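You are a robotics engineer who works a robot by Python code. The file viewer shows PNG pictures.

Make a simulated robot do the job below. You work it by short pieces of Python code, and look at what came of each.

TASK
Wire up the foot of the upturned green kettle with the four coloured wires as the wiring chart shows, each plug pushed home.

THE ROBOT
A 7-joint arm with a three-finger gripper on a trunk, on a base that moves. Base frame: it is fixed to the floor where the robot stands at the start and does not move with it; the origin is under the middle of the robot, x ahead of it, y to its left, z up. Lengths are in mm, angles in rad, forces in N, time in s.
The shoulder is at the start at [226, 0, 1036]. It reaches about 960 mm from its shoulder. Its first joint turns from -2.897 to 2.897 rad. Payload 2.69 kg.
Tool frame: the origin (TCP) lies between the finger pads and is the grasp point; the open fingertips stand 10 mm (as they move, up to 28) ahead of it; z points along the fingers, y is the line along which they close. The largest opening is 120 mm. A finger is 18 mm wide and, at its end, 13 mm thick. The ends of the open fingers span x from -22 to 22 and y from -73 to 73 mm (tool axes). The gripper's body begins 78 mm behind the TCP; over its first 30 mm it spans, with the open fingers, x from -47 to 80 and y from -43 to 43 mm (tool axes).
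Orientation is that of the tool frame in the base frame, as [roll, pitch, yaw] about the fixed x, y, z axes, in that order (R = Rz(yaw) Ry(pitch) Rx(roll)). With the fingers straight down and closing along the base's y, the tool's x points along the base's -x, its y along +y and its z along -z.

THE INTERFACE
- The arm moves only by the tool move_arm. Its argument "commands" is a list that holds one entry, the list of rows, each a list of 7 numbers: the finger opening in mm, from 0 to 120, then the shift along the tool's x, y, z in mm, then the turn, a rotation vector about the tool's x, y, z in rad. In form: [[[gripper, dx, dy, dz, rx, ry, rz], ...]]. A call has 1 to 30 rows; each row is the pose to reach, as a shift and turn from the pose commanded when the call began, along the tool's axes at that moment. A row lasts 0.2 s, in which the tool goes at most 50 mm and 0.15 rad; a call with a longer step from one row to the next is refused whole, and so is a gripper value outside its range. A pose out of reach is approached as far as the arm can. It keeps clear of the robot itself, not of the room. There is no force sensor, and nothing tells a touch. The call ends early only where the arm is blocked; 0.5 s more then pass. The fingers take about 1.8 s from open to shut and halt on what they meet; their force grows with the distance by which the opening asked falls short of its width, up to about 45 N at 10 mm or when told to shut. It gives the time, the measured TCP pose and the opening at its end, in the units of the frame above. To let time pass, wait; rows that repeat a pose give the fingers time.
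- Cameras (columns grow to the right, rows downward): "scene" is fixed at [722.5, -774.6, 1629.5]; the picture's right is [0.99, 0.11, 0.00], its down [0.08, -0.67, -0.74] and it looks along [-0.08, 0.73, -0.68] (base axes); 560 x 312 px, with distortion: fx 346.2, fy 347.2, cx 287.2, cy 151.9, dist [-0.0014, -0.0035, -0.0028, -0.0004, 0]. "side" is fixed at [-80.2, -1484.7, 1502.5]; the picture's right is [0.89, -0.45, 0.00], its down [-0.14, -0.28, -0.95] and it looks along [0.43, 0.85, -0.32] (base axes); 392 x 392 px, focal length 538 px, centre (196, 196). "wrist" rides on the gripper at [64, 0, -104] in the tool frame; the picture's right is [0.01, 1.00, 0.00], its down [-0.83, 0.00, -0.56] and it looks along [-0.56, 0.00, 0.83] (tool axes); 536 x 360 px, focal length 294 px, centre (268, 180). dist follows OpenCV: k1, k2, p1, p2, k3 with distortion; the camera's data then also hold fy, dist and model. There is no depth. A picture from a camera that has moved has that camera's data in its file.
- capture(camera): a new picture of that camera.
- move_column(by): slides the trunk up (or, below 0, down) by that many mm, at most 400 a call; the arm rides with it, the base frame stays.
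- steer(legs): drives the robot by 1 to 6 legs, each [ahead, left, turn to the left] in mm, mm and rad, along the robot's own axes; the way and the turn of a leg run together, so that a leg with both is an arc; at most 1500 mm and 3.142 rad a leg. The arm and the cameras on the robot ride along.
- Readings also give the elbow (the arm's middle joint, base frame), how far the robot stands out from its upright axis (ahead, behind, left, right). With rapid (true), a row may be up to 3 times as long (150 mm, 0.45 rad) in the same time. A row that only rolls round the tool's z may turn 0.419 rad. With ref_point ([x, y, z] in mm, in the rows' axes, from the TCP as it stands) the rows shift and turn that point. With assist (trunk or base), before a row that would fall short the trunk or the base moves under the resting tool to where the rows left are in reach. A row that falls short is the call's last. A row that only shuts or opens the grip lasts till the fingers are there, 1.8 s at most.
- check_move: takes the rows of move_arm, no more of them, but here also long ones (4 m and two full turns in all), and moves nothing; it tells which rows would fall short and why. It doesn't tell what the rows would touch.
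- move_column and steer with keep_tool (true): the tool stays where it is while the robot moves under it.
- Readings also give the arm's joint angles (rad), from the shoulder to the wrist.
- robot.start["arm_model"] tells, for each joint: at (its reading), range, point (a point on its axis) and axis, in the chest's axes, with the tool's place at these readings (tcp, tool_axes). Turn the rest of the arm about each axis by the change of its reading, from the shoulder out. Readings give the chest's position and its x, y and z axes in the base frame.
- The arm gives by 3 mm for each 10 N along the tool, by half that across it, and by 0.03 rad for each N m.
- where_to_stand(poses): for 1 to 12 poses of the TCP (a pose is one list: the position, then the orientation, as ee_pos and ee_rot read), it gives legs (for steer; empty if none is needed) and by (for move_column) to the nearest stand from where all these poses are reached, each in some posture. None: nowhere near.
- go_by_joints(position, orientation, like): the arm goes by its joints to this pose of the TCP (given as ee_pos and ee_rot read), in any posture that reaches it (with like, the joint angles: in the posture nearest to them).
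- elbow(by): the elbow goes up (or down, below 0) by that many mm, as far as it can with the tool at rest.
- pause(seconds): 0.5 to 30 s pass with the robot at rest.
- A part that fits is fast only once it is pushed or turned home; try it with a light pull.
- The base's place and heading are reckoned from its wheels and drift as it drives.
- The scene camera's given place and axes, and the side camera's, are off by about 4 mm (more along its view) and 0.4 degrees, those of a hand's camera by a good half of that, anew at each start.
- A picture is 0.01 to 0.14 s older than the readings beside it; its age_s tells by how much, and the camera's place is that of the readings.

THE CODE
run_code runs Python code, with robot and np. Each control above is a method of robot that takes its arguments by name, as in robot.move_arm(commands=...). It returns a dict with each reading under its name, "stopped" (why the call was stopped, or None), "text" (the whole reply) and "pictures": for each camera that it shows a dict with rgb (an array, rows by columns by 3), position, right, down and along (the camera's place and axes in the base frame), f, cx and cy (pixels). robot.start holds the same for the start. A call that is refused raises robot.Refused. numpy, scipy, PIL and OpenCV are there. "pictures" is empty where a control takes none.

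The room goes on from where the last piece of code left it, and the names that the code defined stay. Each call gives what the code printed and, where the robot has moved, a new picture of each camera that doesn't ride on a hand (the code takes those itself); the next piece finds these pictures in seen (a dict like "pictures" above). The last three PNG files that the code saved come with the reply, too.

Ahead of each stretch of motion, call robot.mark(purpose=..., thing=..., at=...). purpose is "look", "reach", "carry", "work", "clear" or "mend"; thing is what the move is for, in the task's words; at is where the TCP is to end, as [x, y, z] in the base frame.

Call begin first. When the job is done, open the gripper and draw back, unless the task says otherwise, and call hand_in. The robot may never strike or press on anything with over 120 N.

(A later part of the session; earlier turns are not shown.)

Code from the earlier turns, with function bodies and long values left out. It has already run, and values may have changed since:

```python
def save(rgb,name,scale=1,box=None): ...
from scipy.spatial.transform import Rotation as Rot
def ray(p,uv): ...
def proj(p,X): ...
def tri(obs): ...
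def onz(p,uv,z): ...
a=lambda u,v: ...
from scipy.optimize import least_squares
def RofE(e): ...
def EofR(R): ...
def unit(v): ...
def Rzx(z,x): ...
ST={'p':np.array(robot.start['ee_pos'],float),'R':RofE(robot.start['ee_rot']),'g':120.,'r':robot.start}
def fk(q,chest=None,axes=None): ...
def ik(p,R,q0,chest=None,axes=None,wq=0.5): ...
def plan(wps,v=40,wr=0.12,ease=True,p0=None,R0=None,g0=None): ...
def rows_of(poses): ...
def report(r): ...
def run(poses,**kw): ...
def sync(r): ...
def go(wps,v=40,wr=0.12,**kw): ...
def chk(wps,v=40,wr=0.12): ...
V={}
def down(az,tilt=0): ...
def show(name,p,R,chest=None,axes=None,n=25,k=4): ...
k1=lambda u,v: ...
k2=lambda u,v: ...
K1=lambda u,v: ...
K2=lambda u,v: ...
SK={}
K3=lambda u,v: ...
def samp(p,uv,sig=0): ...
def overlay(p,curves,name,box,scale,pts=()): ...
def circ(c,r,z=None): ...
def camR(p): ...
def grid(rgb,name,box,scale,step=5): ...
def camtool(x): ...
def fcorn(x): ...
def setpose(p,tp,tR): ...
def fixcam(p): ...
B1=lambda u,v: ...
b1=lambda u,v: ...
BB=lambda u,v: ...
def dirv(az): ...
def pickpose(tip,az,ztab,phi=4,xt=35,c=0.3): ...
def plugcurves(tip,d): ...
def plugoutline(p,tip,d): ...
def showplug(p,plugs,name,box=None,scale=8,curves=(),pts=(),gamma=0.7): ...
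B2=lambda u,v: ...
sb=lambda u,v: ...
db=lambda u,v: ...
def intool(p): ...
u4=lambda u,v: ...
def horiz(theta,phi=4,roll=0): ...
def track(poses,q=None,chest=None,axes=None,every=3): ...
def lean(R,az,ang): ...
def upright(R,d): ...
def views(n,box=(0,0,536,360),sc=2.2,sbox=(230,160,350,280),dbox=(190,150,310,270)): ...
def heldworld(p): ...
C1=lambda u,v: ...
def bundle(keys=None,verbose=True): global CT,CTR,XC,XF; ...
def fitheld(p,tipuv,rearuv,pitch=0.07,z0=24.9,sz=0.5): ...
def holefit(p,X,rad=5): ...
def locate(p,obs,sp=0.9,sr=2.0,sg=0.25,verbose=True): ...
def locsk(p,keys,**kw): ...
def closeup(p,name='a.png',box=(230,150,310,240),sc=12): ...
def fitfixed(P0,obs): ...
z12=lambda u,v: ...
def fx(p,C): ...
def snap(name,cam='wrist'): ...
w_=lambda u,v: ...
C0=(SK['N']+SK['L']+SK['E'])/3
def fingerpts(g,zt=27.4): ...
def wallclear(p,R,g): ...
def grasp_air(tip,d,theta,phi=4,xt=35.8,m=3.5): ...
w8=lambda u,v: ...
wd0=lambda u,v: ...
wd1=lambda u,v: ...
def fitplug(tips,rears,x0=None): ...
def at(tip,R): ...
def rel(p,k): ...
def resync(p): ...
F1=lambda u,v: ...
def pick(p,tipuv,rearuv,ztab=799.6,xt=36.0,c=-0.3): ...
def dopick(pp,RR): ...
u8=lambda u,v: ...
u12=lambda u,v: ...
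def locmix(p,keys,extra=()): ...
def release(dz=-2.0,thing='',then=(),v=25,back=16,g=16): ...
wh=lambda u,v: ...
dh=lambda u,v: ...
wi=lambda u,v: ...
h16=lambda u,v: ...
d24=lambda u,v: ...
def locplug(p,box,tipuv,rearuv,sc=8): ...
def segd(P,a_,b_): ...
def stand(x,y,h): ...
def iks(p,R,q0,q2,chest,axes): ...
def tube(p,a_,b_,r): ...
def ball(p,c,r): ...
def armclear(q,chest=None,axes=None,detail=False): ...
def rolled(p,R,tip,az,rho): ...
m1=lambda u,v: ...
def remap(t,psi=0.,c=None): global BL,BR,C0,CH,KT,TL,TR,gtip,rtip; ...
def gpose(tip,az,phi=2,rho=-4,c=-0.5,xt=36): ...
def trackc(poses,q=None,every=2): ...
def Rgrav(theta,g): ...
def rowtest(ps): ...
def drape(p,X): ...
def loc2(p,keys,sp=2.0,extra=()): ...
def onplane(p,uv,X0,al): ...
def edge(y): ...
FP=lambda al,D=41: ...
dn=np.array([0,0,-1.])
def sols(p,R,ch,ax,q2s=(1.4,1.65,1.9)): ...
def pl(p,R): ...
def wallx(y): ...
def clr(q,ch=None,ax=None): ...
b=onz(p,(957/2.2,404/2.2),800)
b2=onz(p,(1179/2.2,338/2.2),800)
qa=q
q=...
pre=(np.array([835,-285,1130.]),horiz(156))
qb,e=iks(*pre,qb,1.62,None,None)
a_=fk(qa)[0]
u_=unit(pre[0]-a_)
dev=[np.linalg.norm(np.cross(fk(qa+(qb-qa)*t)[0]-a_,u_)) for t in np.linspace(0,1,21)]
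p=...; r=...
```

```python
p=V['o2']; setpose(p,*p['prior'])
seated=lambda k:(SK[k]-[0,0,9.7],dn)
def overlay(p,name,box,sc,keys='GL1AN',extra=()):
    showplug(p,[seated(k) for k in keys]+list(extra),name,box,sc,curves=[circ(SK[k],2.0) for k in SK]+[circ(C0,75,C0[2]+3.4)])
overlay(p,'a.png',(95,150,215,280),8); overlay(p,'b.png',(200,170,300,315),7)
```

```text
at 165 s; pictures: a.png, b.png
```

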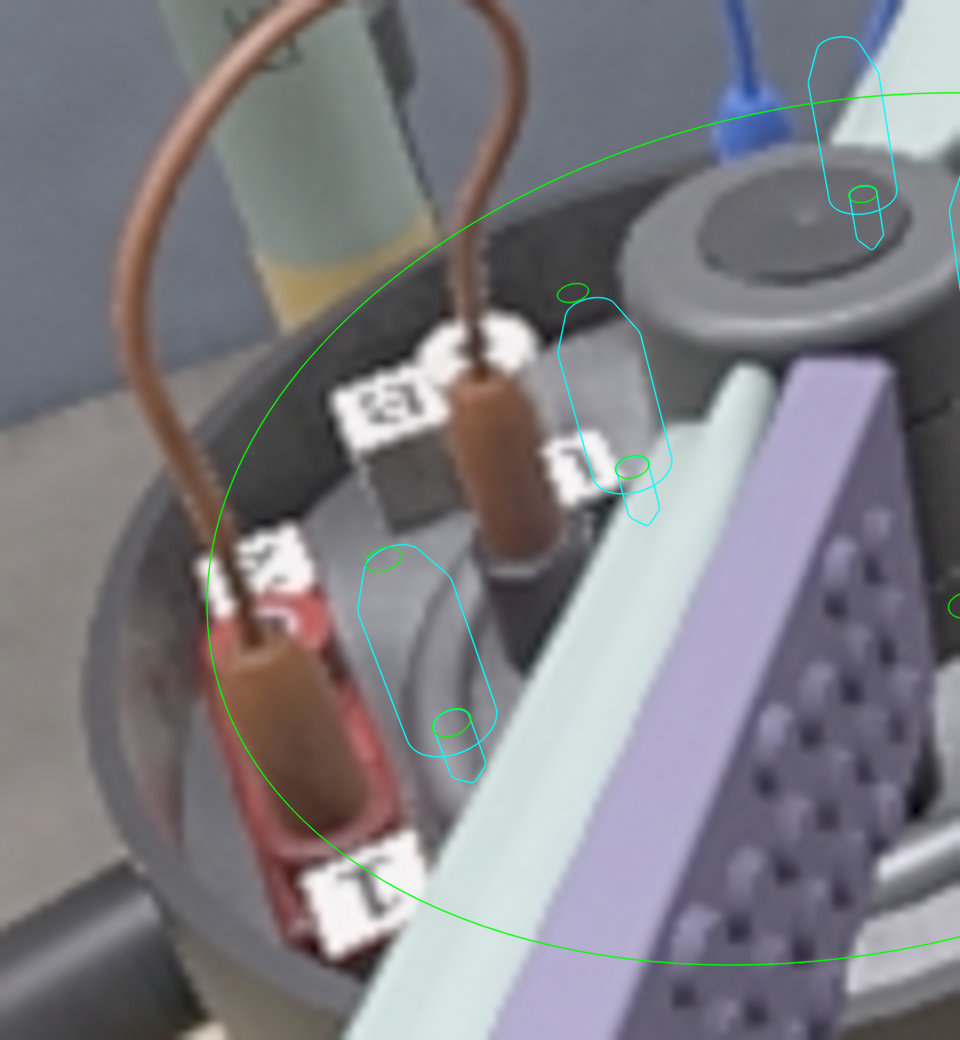

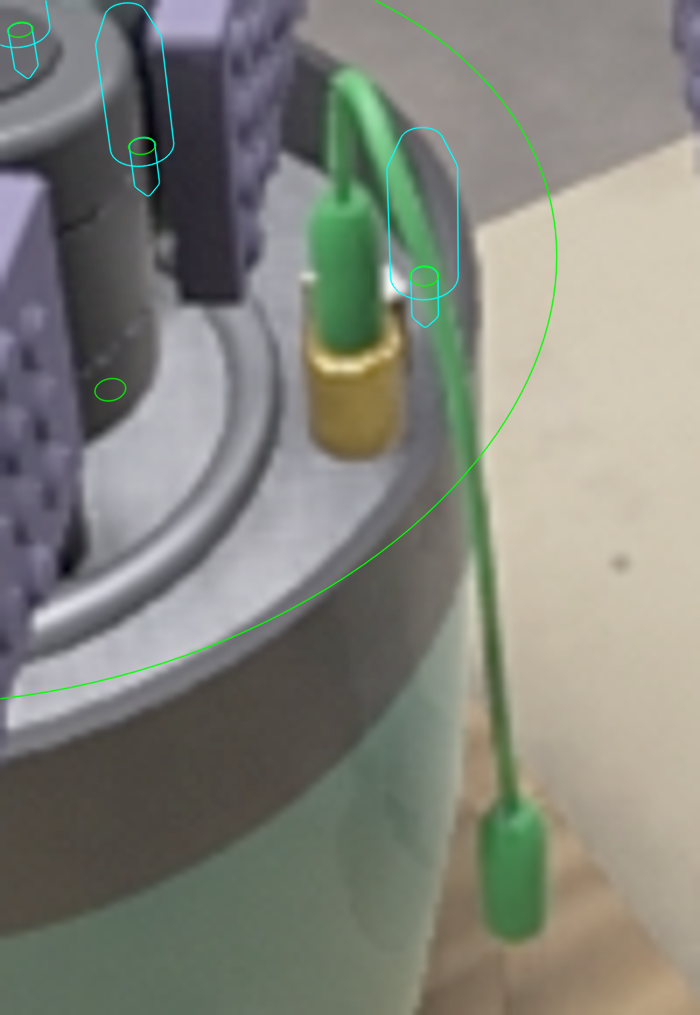

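```python
ua=lambda u,v:np.array([95+u/8,150+v/8]); ub=lambda u,v:np.array([200+u/7,170+v/7])
hr=np.array([0,0,24.6])
obs=[(SK['1']+hr,ua(250,645)),(SK['L']+hr,ua(480,375)),(SK['A']+hr,ua(752,98)),(SK['G']+hr,ub(343,195)),(SK['B'],ua(478,348)),(SK['1'],ua(328,803)),(SK['L'],ua(522,542)),(SK['G'],ub(352,338))]
def fitmap(p,obs,sz=0.7):
    def f(x):
        Q=Rot.from_rotvec([0,0,x[2]/1000]).as_matrix()
        return np.concatenate([(proj(p,(X-C0)@Q.T+C0+[x[0],x[1],x[3]])-uv)/0.4 for X,uv in obs]+[[x[2]/10,x[3]/sz]])
    s=least_squares(f,np.zeros(4)); print(s.x,np.round(s.fun*0.4,1)); return s.x
x=fitmap(p,obs); remap(x[:2],x[2]/1000)
overlay(p,'a.png',(95,150,215,280),8); overlay(p,'b.png',(200,170,300,315),7)
for z in (940,947,954):
    X=onz(p,ub(510,808),z); v=X-SK['G']; print(X,'off %.1f dir %.1f r %.1f'%(np.linalg.norm(v[:2]),np.degrees(np.arctan2(v[1],v[0])),np.linalg.norm((X-C0)[:2])))
print(C0,SK['G'])
```

```text
[  6.59 -13.6   -4.77   0.12] [ 0.7  0.3 -0.3  0.3 -0.2 -0.2  0.1  0.7 -0.3 -0.1 -0.5  0.3  0.5 -1.2
 -0.2 -0.3 -0.2  0.1]
[ 775.76 -254.77  940.  ] off 40.1 dir 8.9 r 86.4
[ 779.74 -256.7   947.  ] off 43.8 dir 5.6 r 88.3
[ 783.71 -258.63  954.  ] off 47.6 dir 2.8 r 90.3
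[ 710.42 -311.33  999.49] [ 736.13 -260.97  999.49]
at 165 s; pictures: a.png, b.png
```

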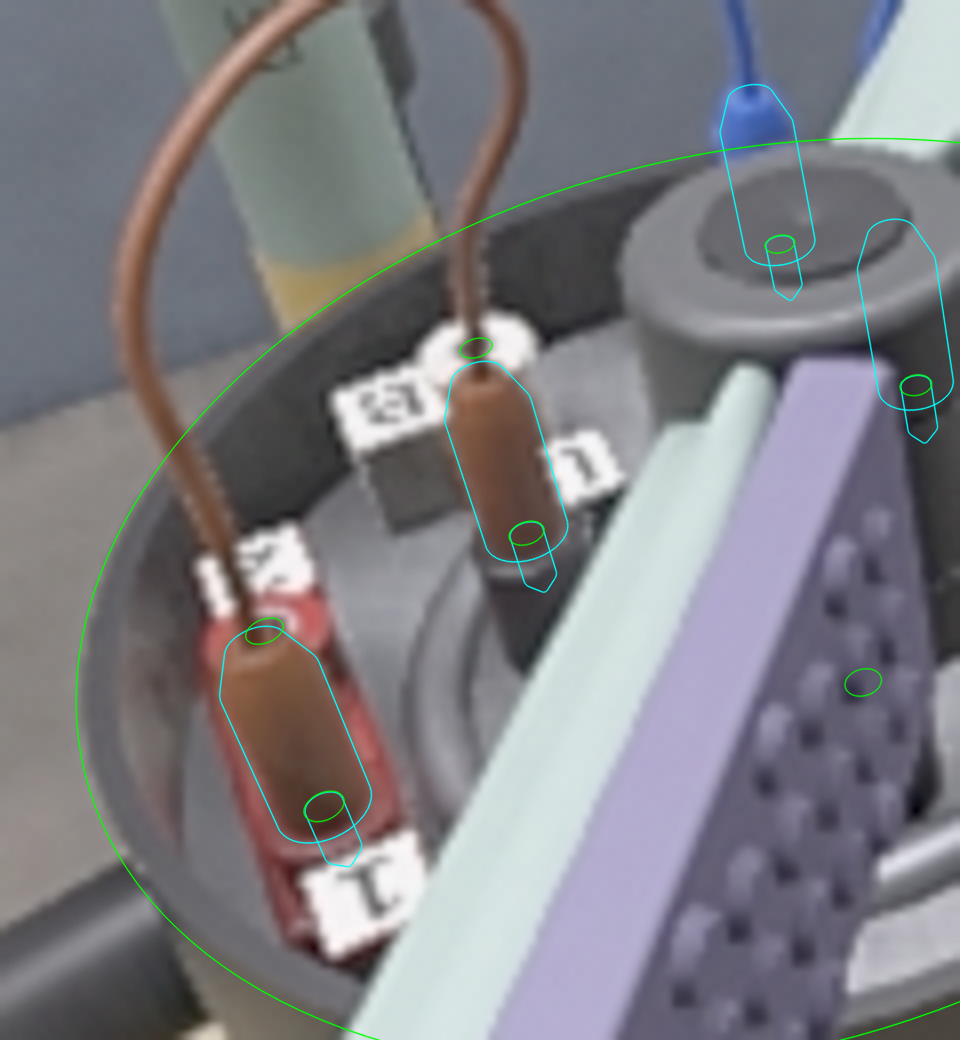

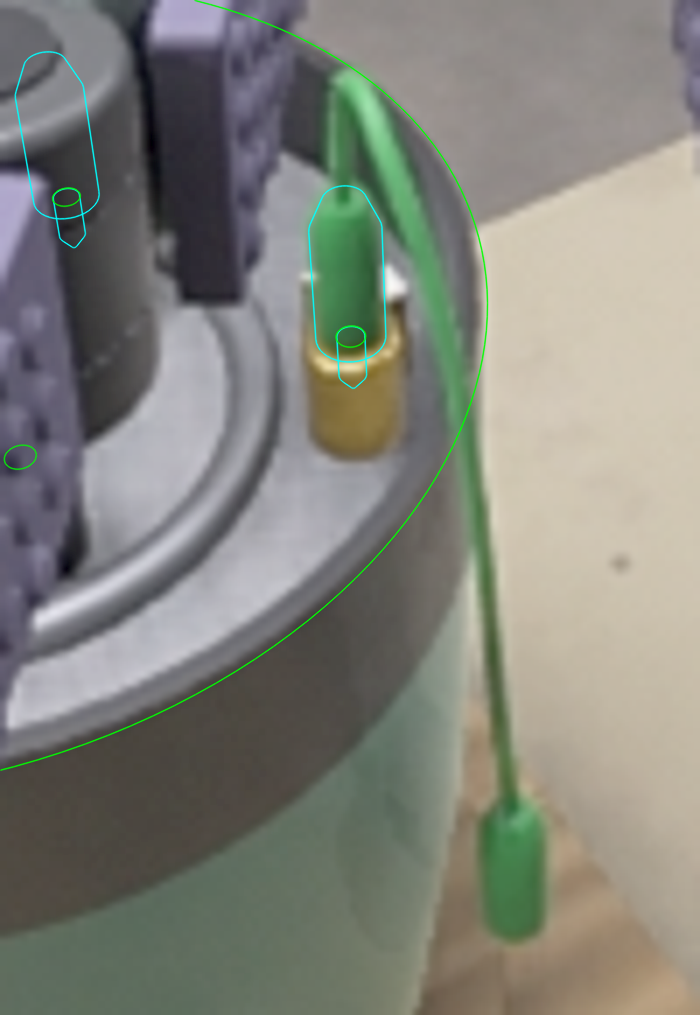

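```python
p=V['o2']
def oncyl(p,uv,c,rad):
    o,d=ray(p,np.array(uv,float)); a=d[:2]@d[:2]; b=2*d[:2]@(o-c)[:2]; cc=(o-c)[:2]@(o-c)[:2]-rad**2; t=(-b-np.sqrt(b*b-4*a*cc))/(2*a); X=o+t*d; v=X-c
    return round(np.degrees(np.arctan2(v[1],v[0])),1),round(X[2])
for uv,rad in (((422,250),33),((445,330),36),((460,400),38),((478,530),40),((497,700),42)): print(rad,oncyl(p,ub(*uv),SK['G'],rad))
TH=163; RS=horiz(TH)
def astride(al,off,yw,zw,z=1019,R=None):
    R=RS if R is None else R
    W=SK['G']+off*dirv(al); P=W-R@np.array([0,yw,zw]); P[2]=z; return P
P1=astride(4,37.5,-4,9)
wps=[(P1-RS[:,2]*42+[0,0,25],RS,22),(P1-RS[:,2]*22+[0,0,1],RS,22),(P1,RS,22)]
ps=plan(wps,v=22); trackc(ps); print(P1)
rowtest(ps)
```

```text
33 (np.float64(-4.7), 1045)
36 (np.float64(-2.2), 1034)
38 (np.float64(-0.7), 1025)
40 (np.float64(1.4), 1003)
42 (np.float64(4.0), 970)
0 [ 834. -284. 1124.] [0.45, 1.95, -1.76, 1.38, 0.3, 1.85, -1.7] err 0.0 [131. 110.]
2 [ 829. -278. 1091.] [0.41, 1.9, -1.79, 1.39, 0.25, 1.86, -1.74] err 0.0 [111. 100.]
4 [ 824. -271. 1053.] [0.36, 1.85, -1.83, 1.38, 0.19, 1.87, -1.79] err 0.0 [95. 91.]
6 [ 804. -263. 1021.] [0.37, 1.82, -1.85, 1.46, 0.15, 1.8, -1.84] err 0.0 [84. 63.]
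8 [ 783. -257. 1019.] [0.39, 1.83, -1.85, 1.54, 0.15, 1.74, -1.85] err 0.0 [77. 43.]
[ 783.29 -257.15 1019.  ]
every row is in reach
at 165 s; pictures: scene, side
```

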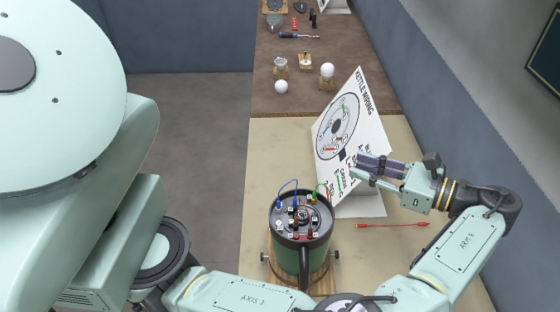

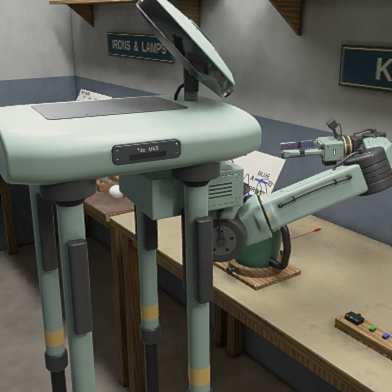

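```python
P1=astride(0,38,-3,9,z=1020)
wps=[(P1-RS[:,2]*42+[0,0,25],RS,22),(P1-RS[:,2]*22+[0,0,1],RS,22),(P1,RS,22)]
robot.mark(purpose='reach',thing='green wire, astride it above the rim',at=[float(x) for x in P1])
go(wps,v=22)
p=views('o3',sbox=(270,150,390,270)); overlay(p,'c.png',(200,50,340,330),4)
```

```text
t 167.0 pos [ 783.  -259.9 1021.3] err [-0.59  0.82  1.3 ] roterr(mrad) [2.24 4.57 3.55] g 22.2 stopped None
  q [0.408, 1.765, -1.777, 1.534, 0.103, 1.744, -1.782] elbow [814.0, -625.5, 1098.2] chest [373.3, -517.2, 1036.7]
at 167 s; pictures: scene, side, a.png, b.png, c.png
```

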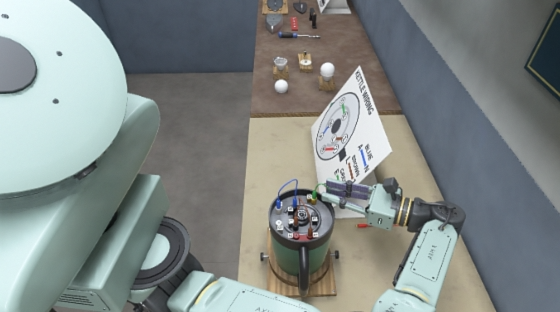

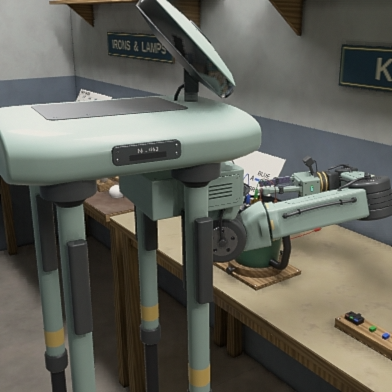

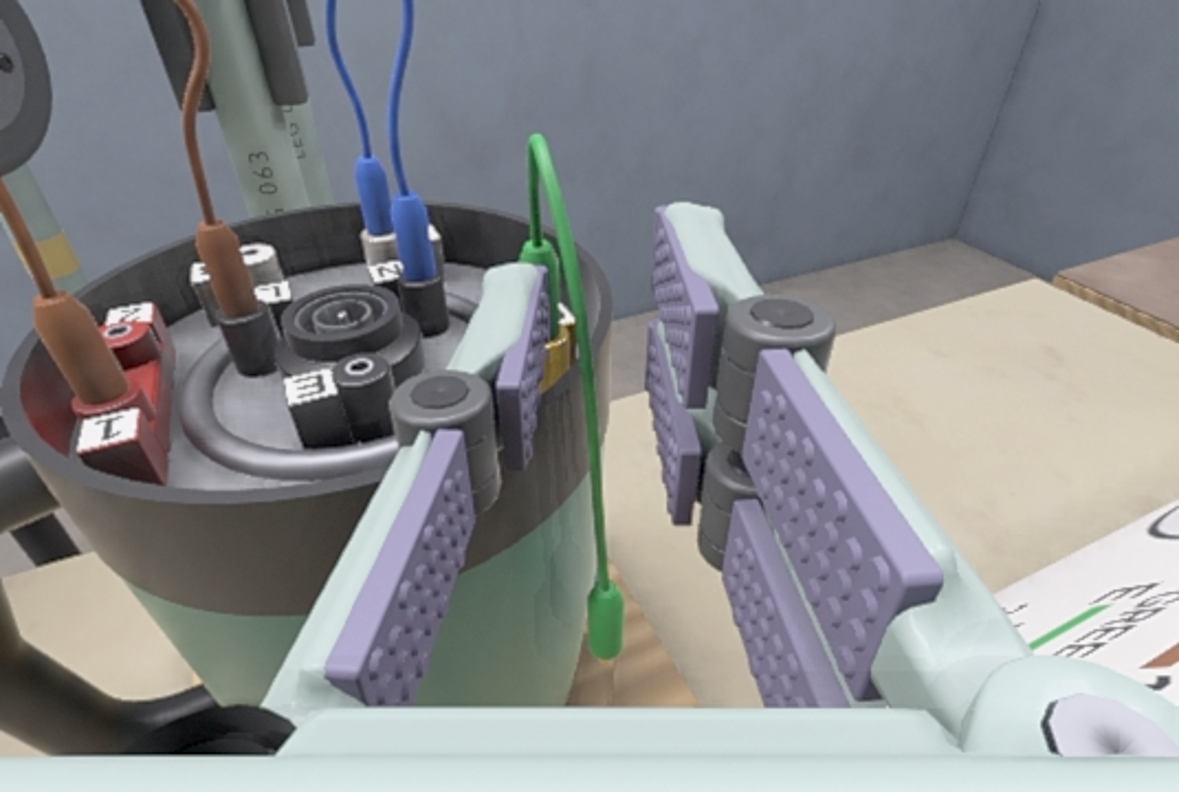

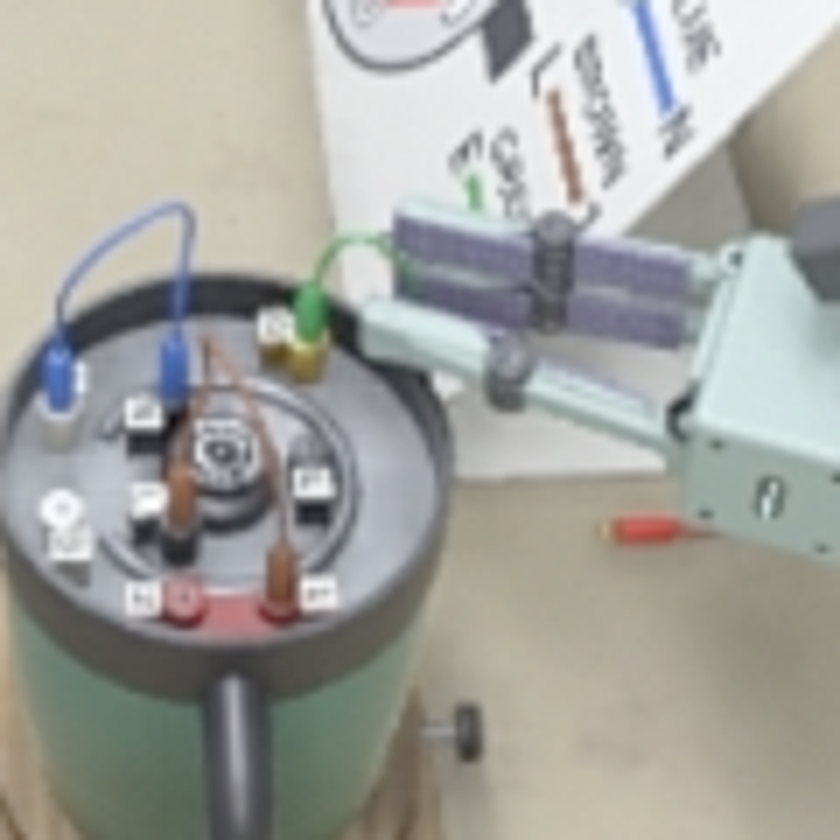

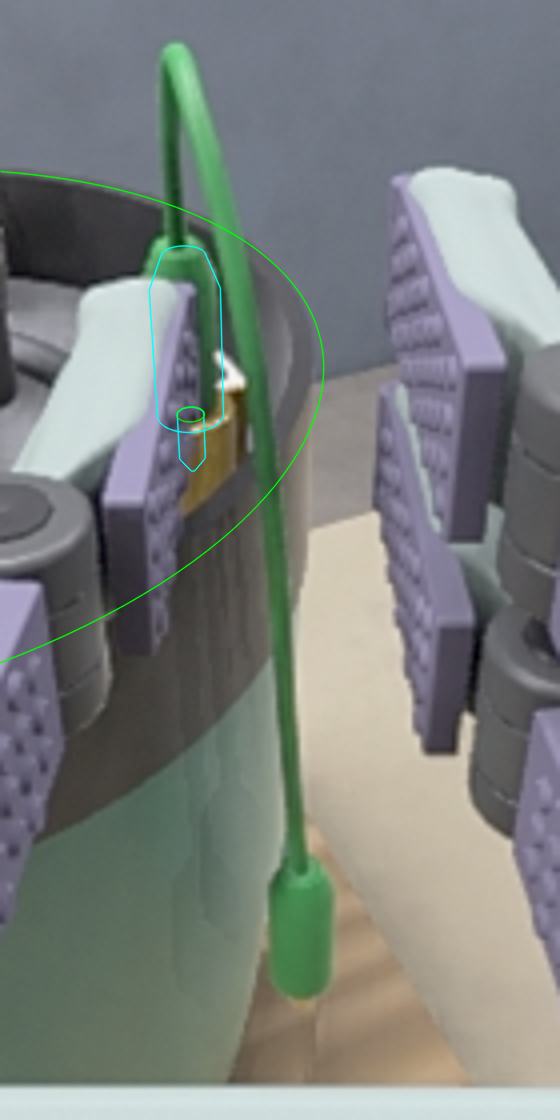

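```python
p=V['o3']; setpose(p,*p['prior'])
obs=[]
for k,uv in (('E',(358/2.2,366/2.2)),('2',(118/2.2,331/2.2)),('B',(251/2.2,253/2.2))):
    h,s_=holefit(p,np.array(uv,float)); print(k,h,round(s_),proj(p,SK[k])); obs.append((SK[k],h))
obs.append((SK['G']+hr,np.array([200+175/4,50+245/4])))
locate(p,obs,sp=2,sr=2.5)
print(p['tp']-ST['p'])
overlay(p,'a.png',(0,60,290,240),4)
rear,res=tri([(V['o2'],ub(510,808)),(p,(200+298/4,50+868/4))]); print(rear,res,rear-SK['G'])
```

```text
E [163.5 166.7] 141 [164.17 169.52]
2 [ 53.55 150.47] 98 [ 53.81 152.55]
B [114.45 114.79] 87 [114.86 116.23]
pose shift [ 2.33  0.35 -0.51 -1.66  1.19 -1.52] resid [-0.32  0.05  0.2  -0.05 -0.13 -0.08  0.24  0.07]
[2.09 0.21 0.71]
[ 776.63 -255.43  941.24] [0.3, 0.3] [ 40.5    5.54 -58.25]
at 167 s; pictures: a.png
```

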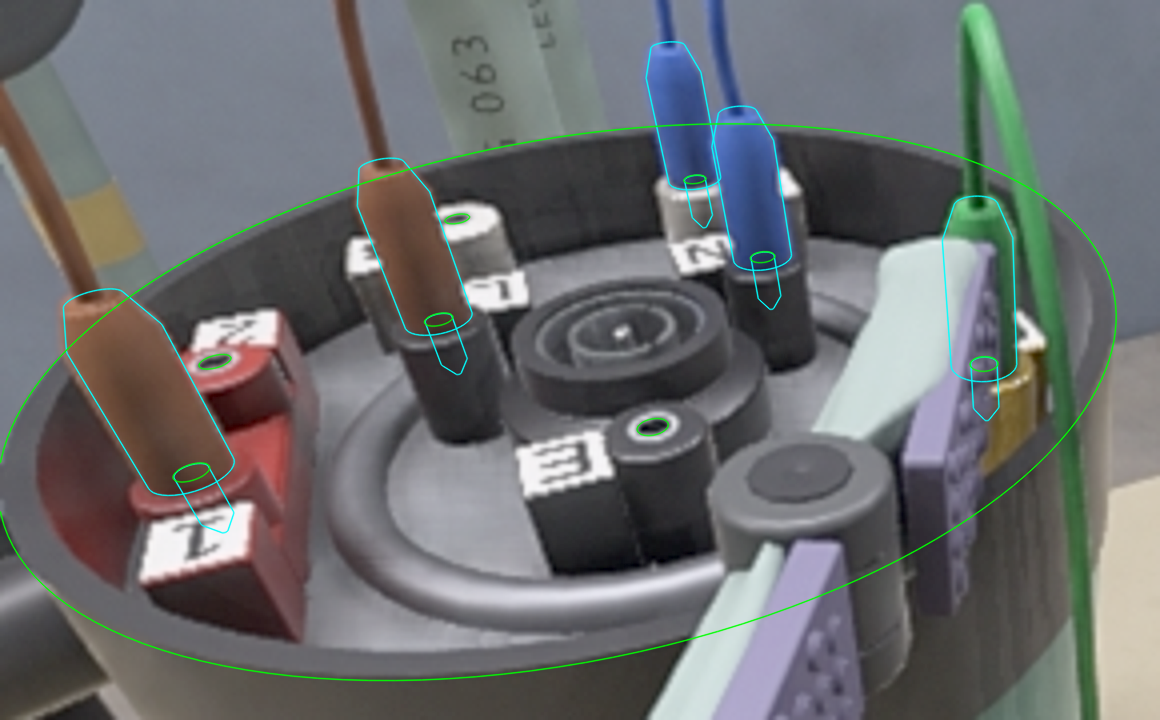

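```python
remap((-1.8,-0.3))
wps=[(astride(al,off,-9.7,10,z=1019),RS,22) for al,off in ((12,38),(25,39),(40,39.5),(52,40),(62,40))]
ps=plan(wps,v=9); trackc(ps,every=3)
robot.mark(purpose='work',thing='green wire, lead it clear of the kettle wall',at=[float(x) for x in wps[-1][0]])
run(ps)
p=views('o4',sbox=(270,150,390,270))
```

```text
0 [ 784. -258. 1020.] [0.4, 1.77, -1.78, 1.53, 0.1, 1.74, -1.78] err 0.0 [78. 45.]
3 [ 781. -237. 1019.] [0.36, 1.76, -1.78, 1.51, 0.1, 1.72, -1.78] err 0.0 [57. 47.]
6 [ 768. -221. 1019.] [0.33, 1.76, -1.78, 1.54, 0.11, 1.67, -1.77] err 0.0 [44. 39.]
7 [ 765. -220. 1019.] [0.33, 1.76, -1.77, 1.54, 0.11, 1.66, -1.77] err 0.0 [43. 38.]
t 168.9 pos [ 765.5 -218.4 1020.2] err [0.02 1.19 1.2 ] roterr(mrad) [3.08 5.37 0.57] g 22.2 stopped None
  q [0.333, 1.756, -1.768, 1.545, 0.11, 1.66, -1.768] elbow [823.2, -599.2, 1096.6] chest [373.5, -516.7, 1037.5]
at 170 s; pictures: scene, side, a.png, b.png, c.png
```

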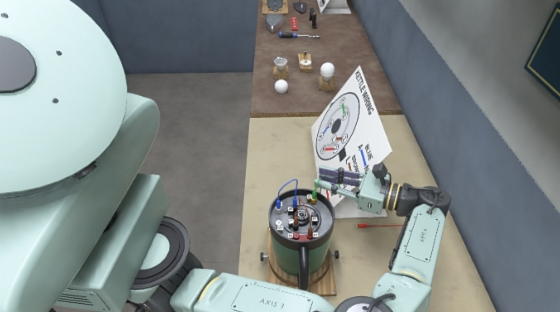

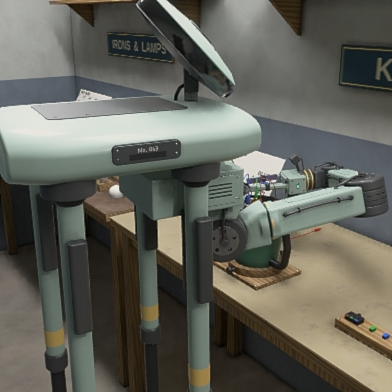

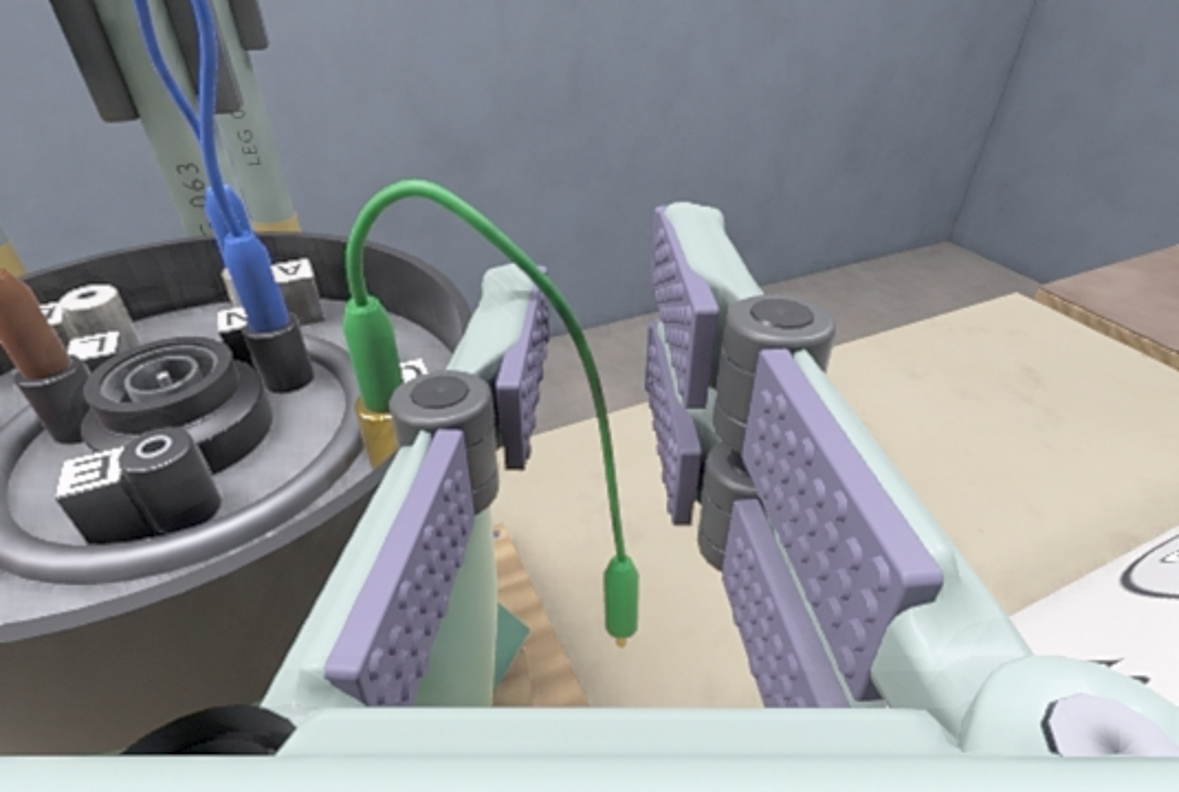

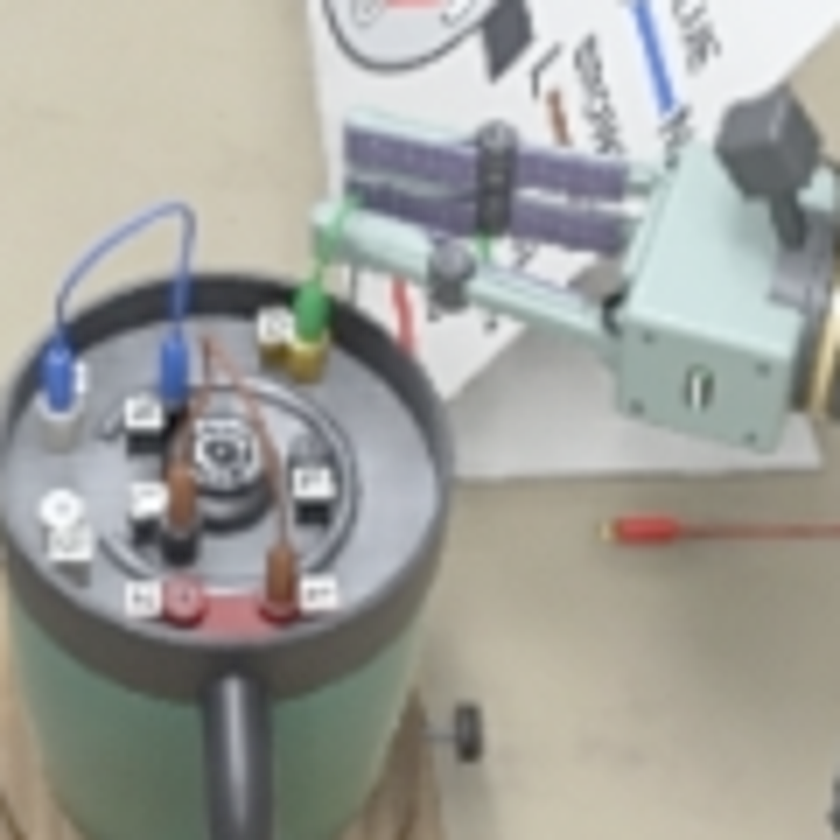

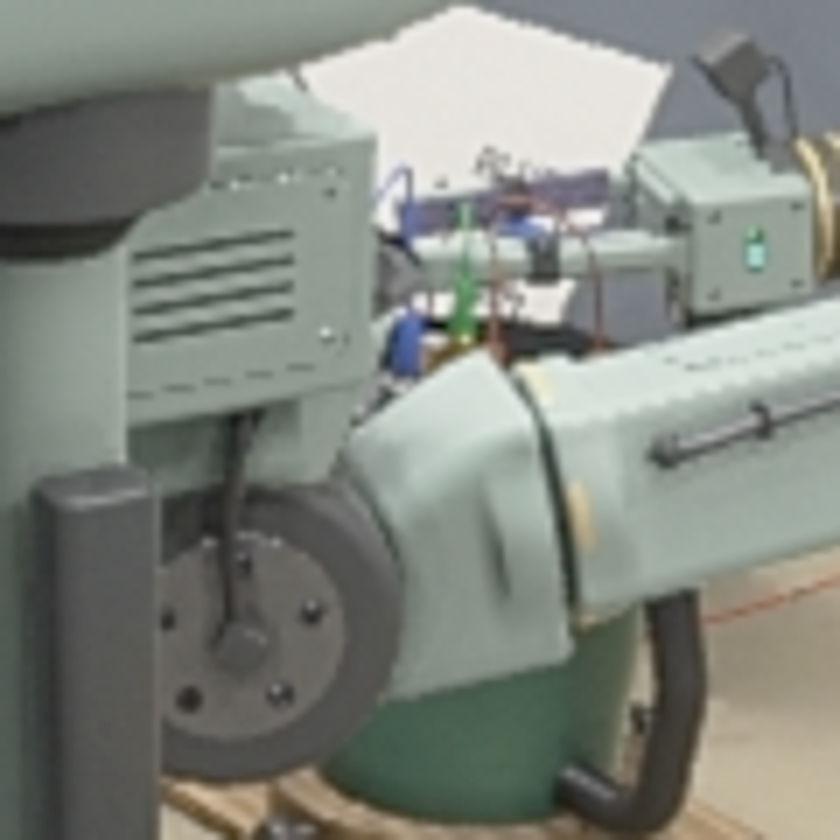

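```python
p=V['o4']; loc2(p,'EB',sp=1.5,extra=[(SK['G']+hr,np.array([361/2.2,301/2.2]))])
for z in (941,947):
    X=onz(p,(621/2.2,558/2.2),z); v=X-SK['G']; print(X,'off %.1f dir %.1f r %.1f'%(np.linalg.norm(v[:2]),np.degrees(np.arctan2(v[1],v[0])),np.linalg.norm((X-C0)[:2])),p['tR'].T@(X-p['tp']))
P2=ST['p']+RS@np.array([0,-2,-1.])+[0,0,-32]
print(wallclear(P2,RS,20),wallclear(P2-[0,0,40],RS,20))
robot.mark(purpose='reach',thing='free plug of the green wire',at=[float(x) for x in P2])
go([(P2,RS,19)],v=12)
p=snap('o5'); grid(p['rgb'],'a.png',(0,0,536,360),2.2)
```

```text
E [ 70.05 202.85] 153; B [ 39.64 134.18] 114; pose shift [-0.51 -0.94 -0.87 -4.01  1.64 -4.29] resid [ 0.12  0.33 -0.23 -0.22  0.12 -0.16]
[ 748.83 -207.89  941.  ] off 55.3 dir 74.8 r 111.3 [-77.09   7.    24.08]
[ 753.28 -209.64  947.  ] off 55.0 dir 69.8 r 111.3 [-71.4    6.63  18.93]
(np.float64(2.705319209192808), array([  9. , -34. ,  -8.6])) (np.float64(2.705319209192808), array([  9. , -34. ,  -8.6]))
t 170.8 pos [ 766.3 -221.5  987.2] err [0.45 0.29 0.13] roterr(mrad) [ 2.87  6.46 -1.45] g 20.2 stopped None
  q [0.33, 1.712, -1.808, 1.539, 0.066, 1.655, -1.81] elbow [821.6, -599.2, 1082.6] chest [373.5, -516.8, 1037.8]
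at 171 s; pictures: scene, side, a.png
```

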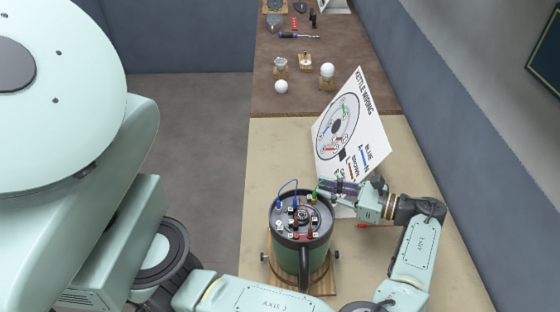

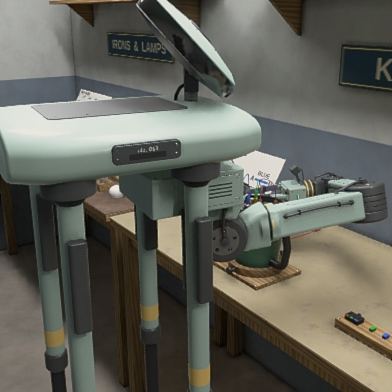

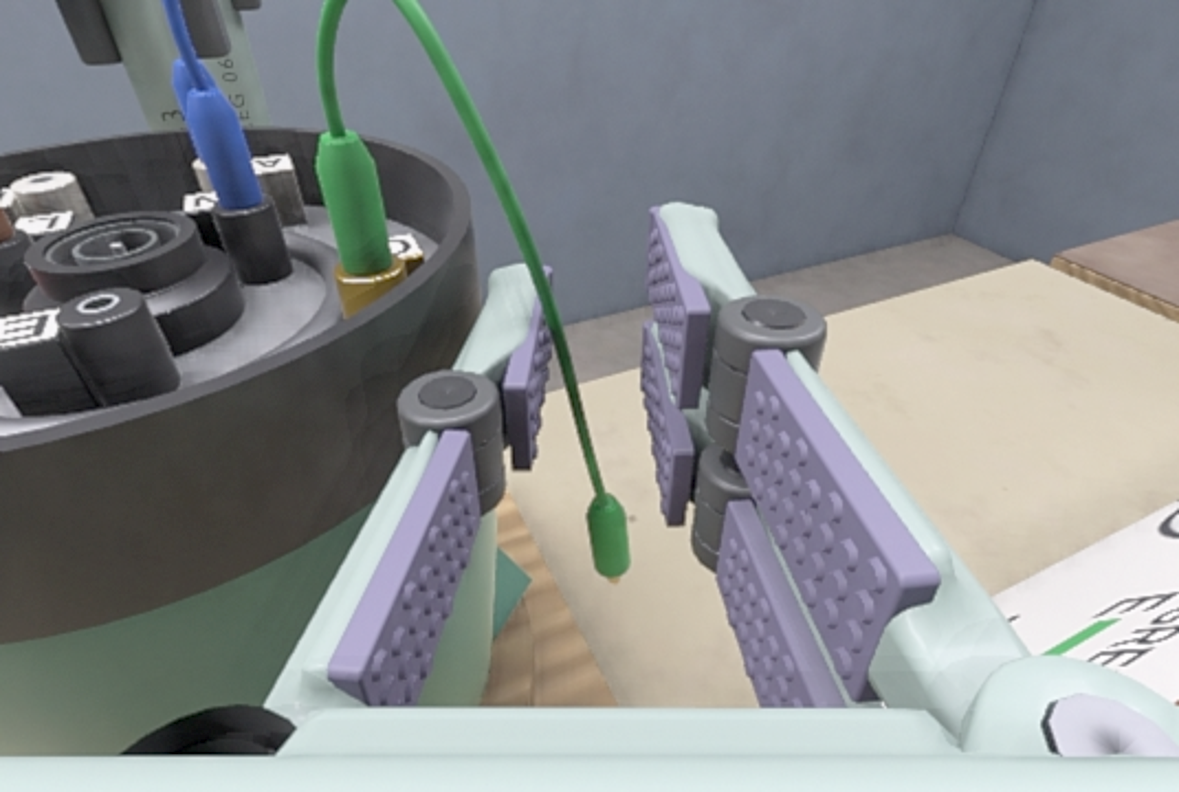

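```python
p=V['o5']; loc2(p,'EB',sp=1.5,extra=[(SK['G']+hr,np.array([338/2.2,135/2.2]))])
for z in (938,941,944,947):
    X=onz(p,(603/2.2,497/2.2),z); v=X-SK['G']; print(X,'off %.1f dir %.1f r %.1f'%(np.linalg.norm(v[:2]),np.degrees(np.arctan2(v[1],v[0])),np.linalg.norm((X-C0)[:2])),p['tR'].T@(X-p['tp']),'w %.1f'%(9.5*294/((X-[0,0,12]-p['position'])@p['along'])))
grid(p['rgb'],'a.png',(240,200,310,280),12); grid(V['o4']['rgb'],'b.png',(245,230,315,310),12)
s=snap('o5s','scene'); grid(s['rgb'],'c.png',(295,165,365,225),14)
```

```text
E [ 44.91 138.04] 141; B [18.78 81.87] 75; pose shift [ 0.59 -1.16 -0.09 -1.09  0.91 -3.19] resid [ 0.02  0.06 -0.13  0.05  0.16 -0.14]
[ 752.5  -216.86  938.  ] off 48.0 dir 67.7 r 104.4 [-48.59   1.4   18.3 ] w 16.4
[ 755.21 -217.8   941.  ] off 48.2 dir 64.3 r 104.8 [-45.78   1.31  15.25] w 16.8
[ 757.92 -218.73  944.  ] off 48.6 dir 61.0 r 105.2 [-42.96   1.23  12.19] w 17.3
[ 760.64 -219.66  947.  ] off 49.2 dir 57.7 r 105.7 [-40.15   1.14   9.14] w 17.7
at 171 s; pictures: a.png, b.png, c.png
```

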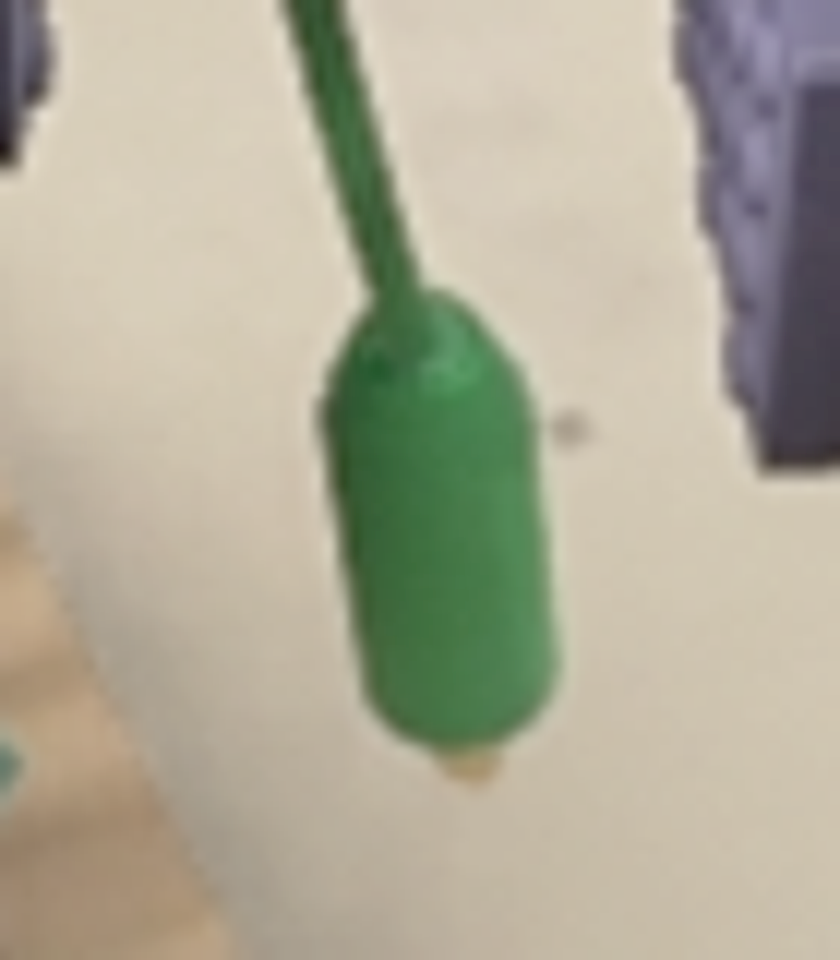

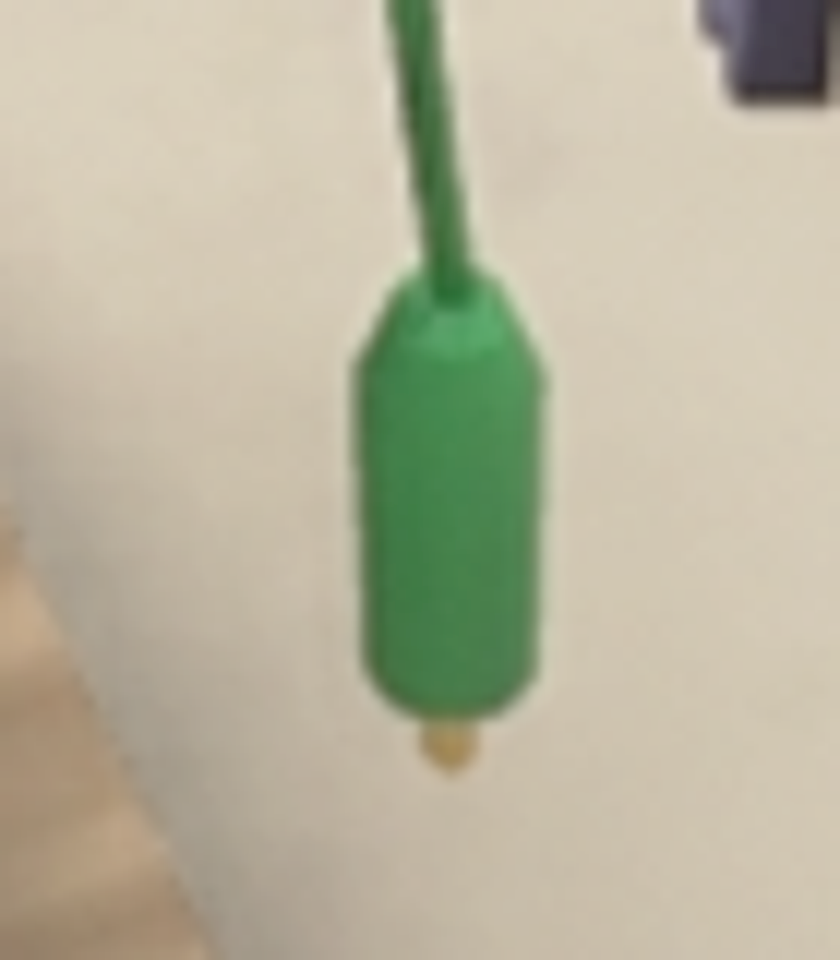

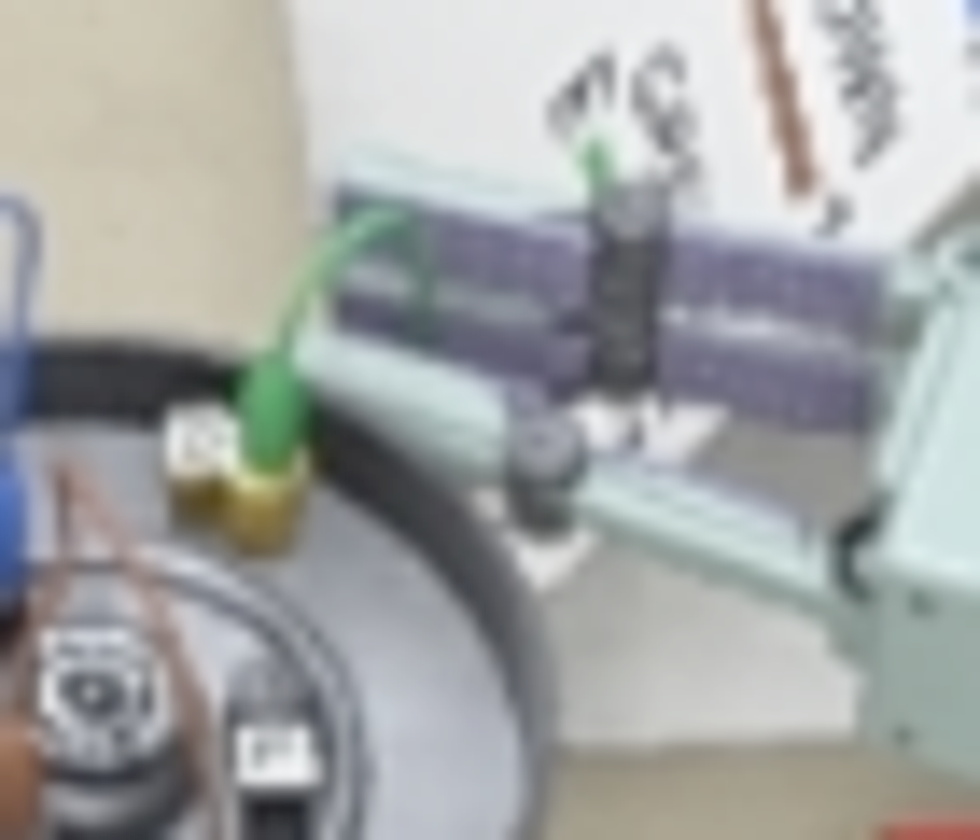

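```python
p=V['o5']; off=p['tp']-ST['p']; print(off)
P3=ST['p']+RS@np.array([0,-2.5,-6.])+[0,0,-22]
print(wallclear(P3+off,RS,19),(P3+off-C0)@RS[:,1])
robot.mark(purpose='reach',thing='free plug of the green wire',at=[float(x) for x in P3])
go([(P3,RS,19)],v=10)
p=snap('o6'); grid(p['rgb'],'a.png',(0,0,536,360),2.2); grid(p['rgb'],'b.png',(230,160,300,260),11)
```

```text
[ 0.73 -0.92  0.58]
(np.float64(2.3351904957317515), array([  9. , -22.5,  27.4])) 99.47468915640785
t 172.4 pos [ 770.8 -225.7  965.9] err [-0.05  0.23  0.41] roterr(mrad) [2.34 5.58 1.54] g 20.2 stopped None
  q [0.323, 1.695, -1.841, 1.518, 0.051, 1.667, -1.841] elbow [823.0, -597.8, 1069.1] chest [374.5, -517.1, 1034.7]
at 172 s; pictures: scene, side, a.png, b.png
```

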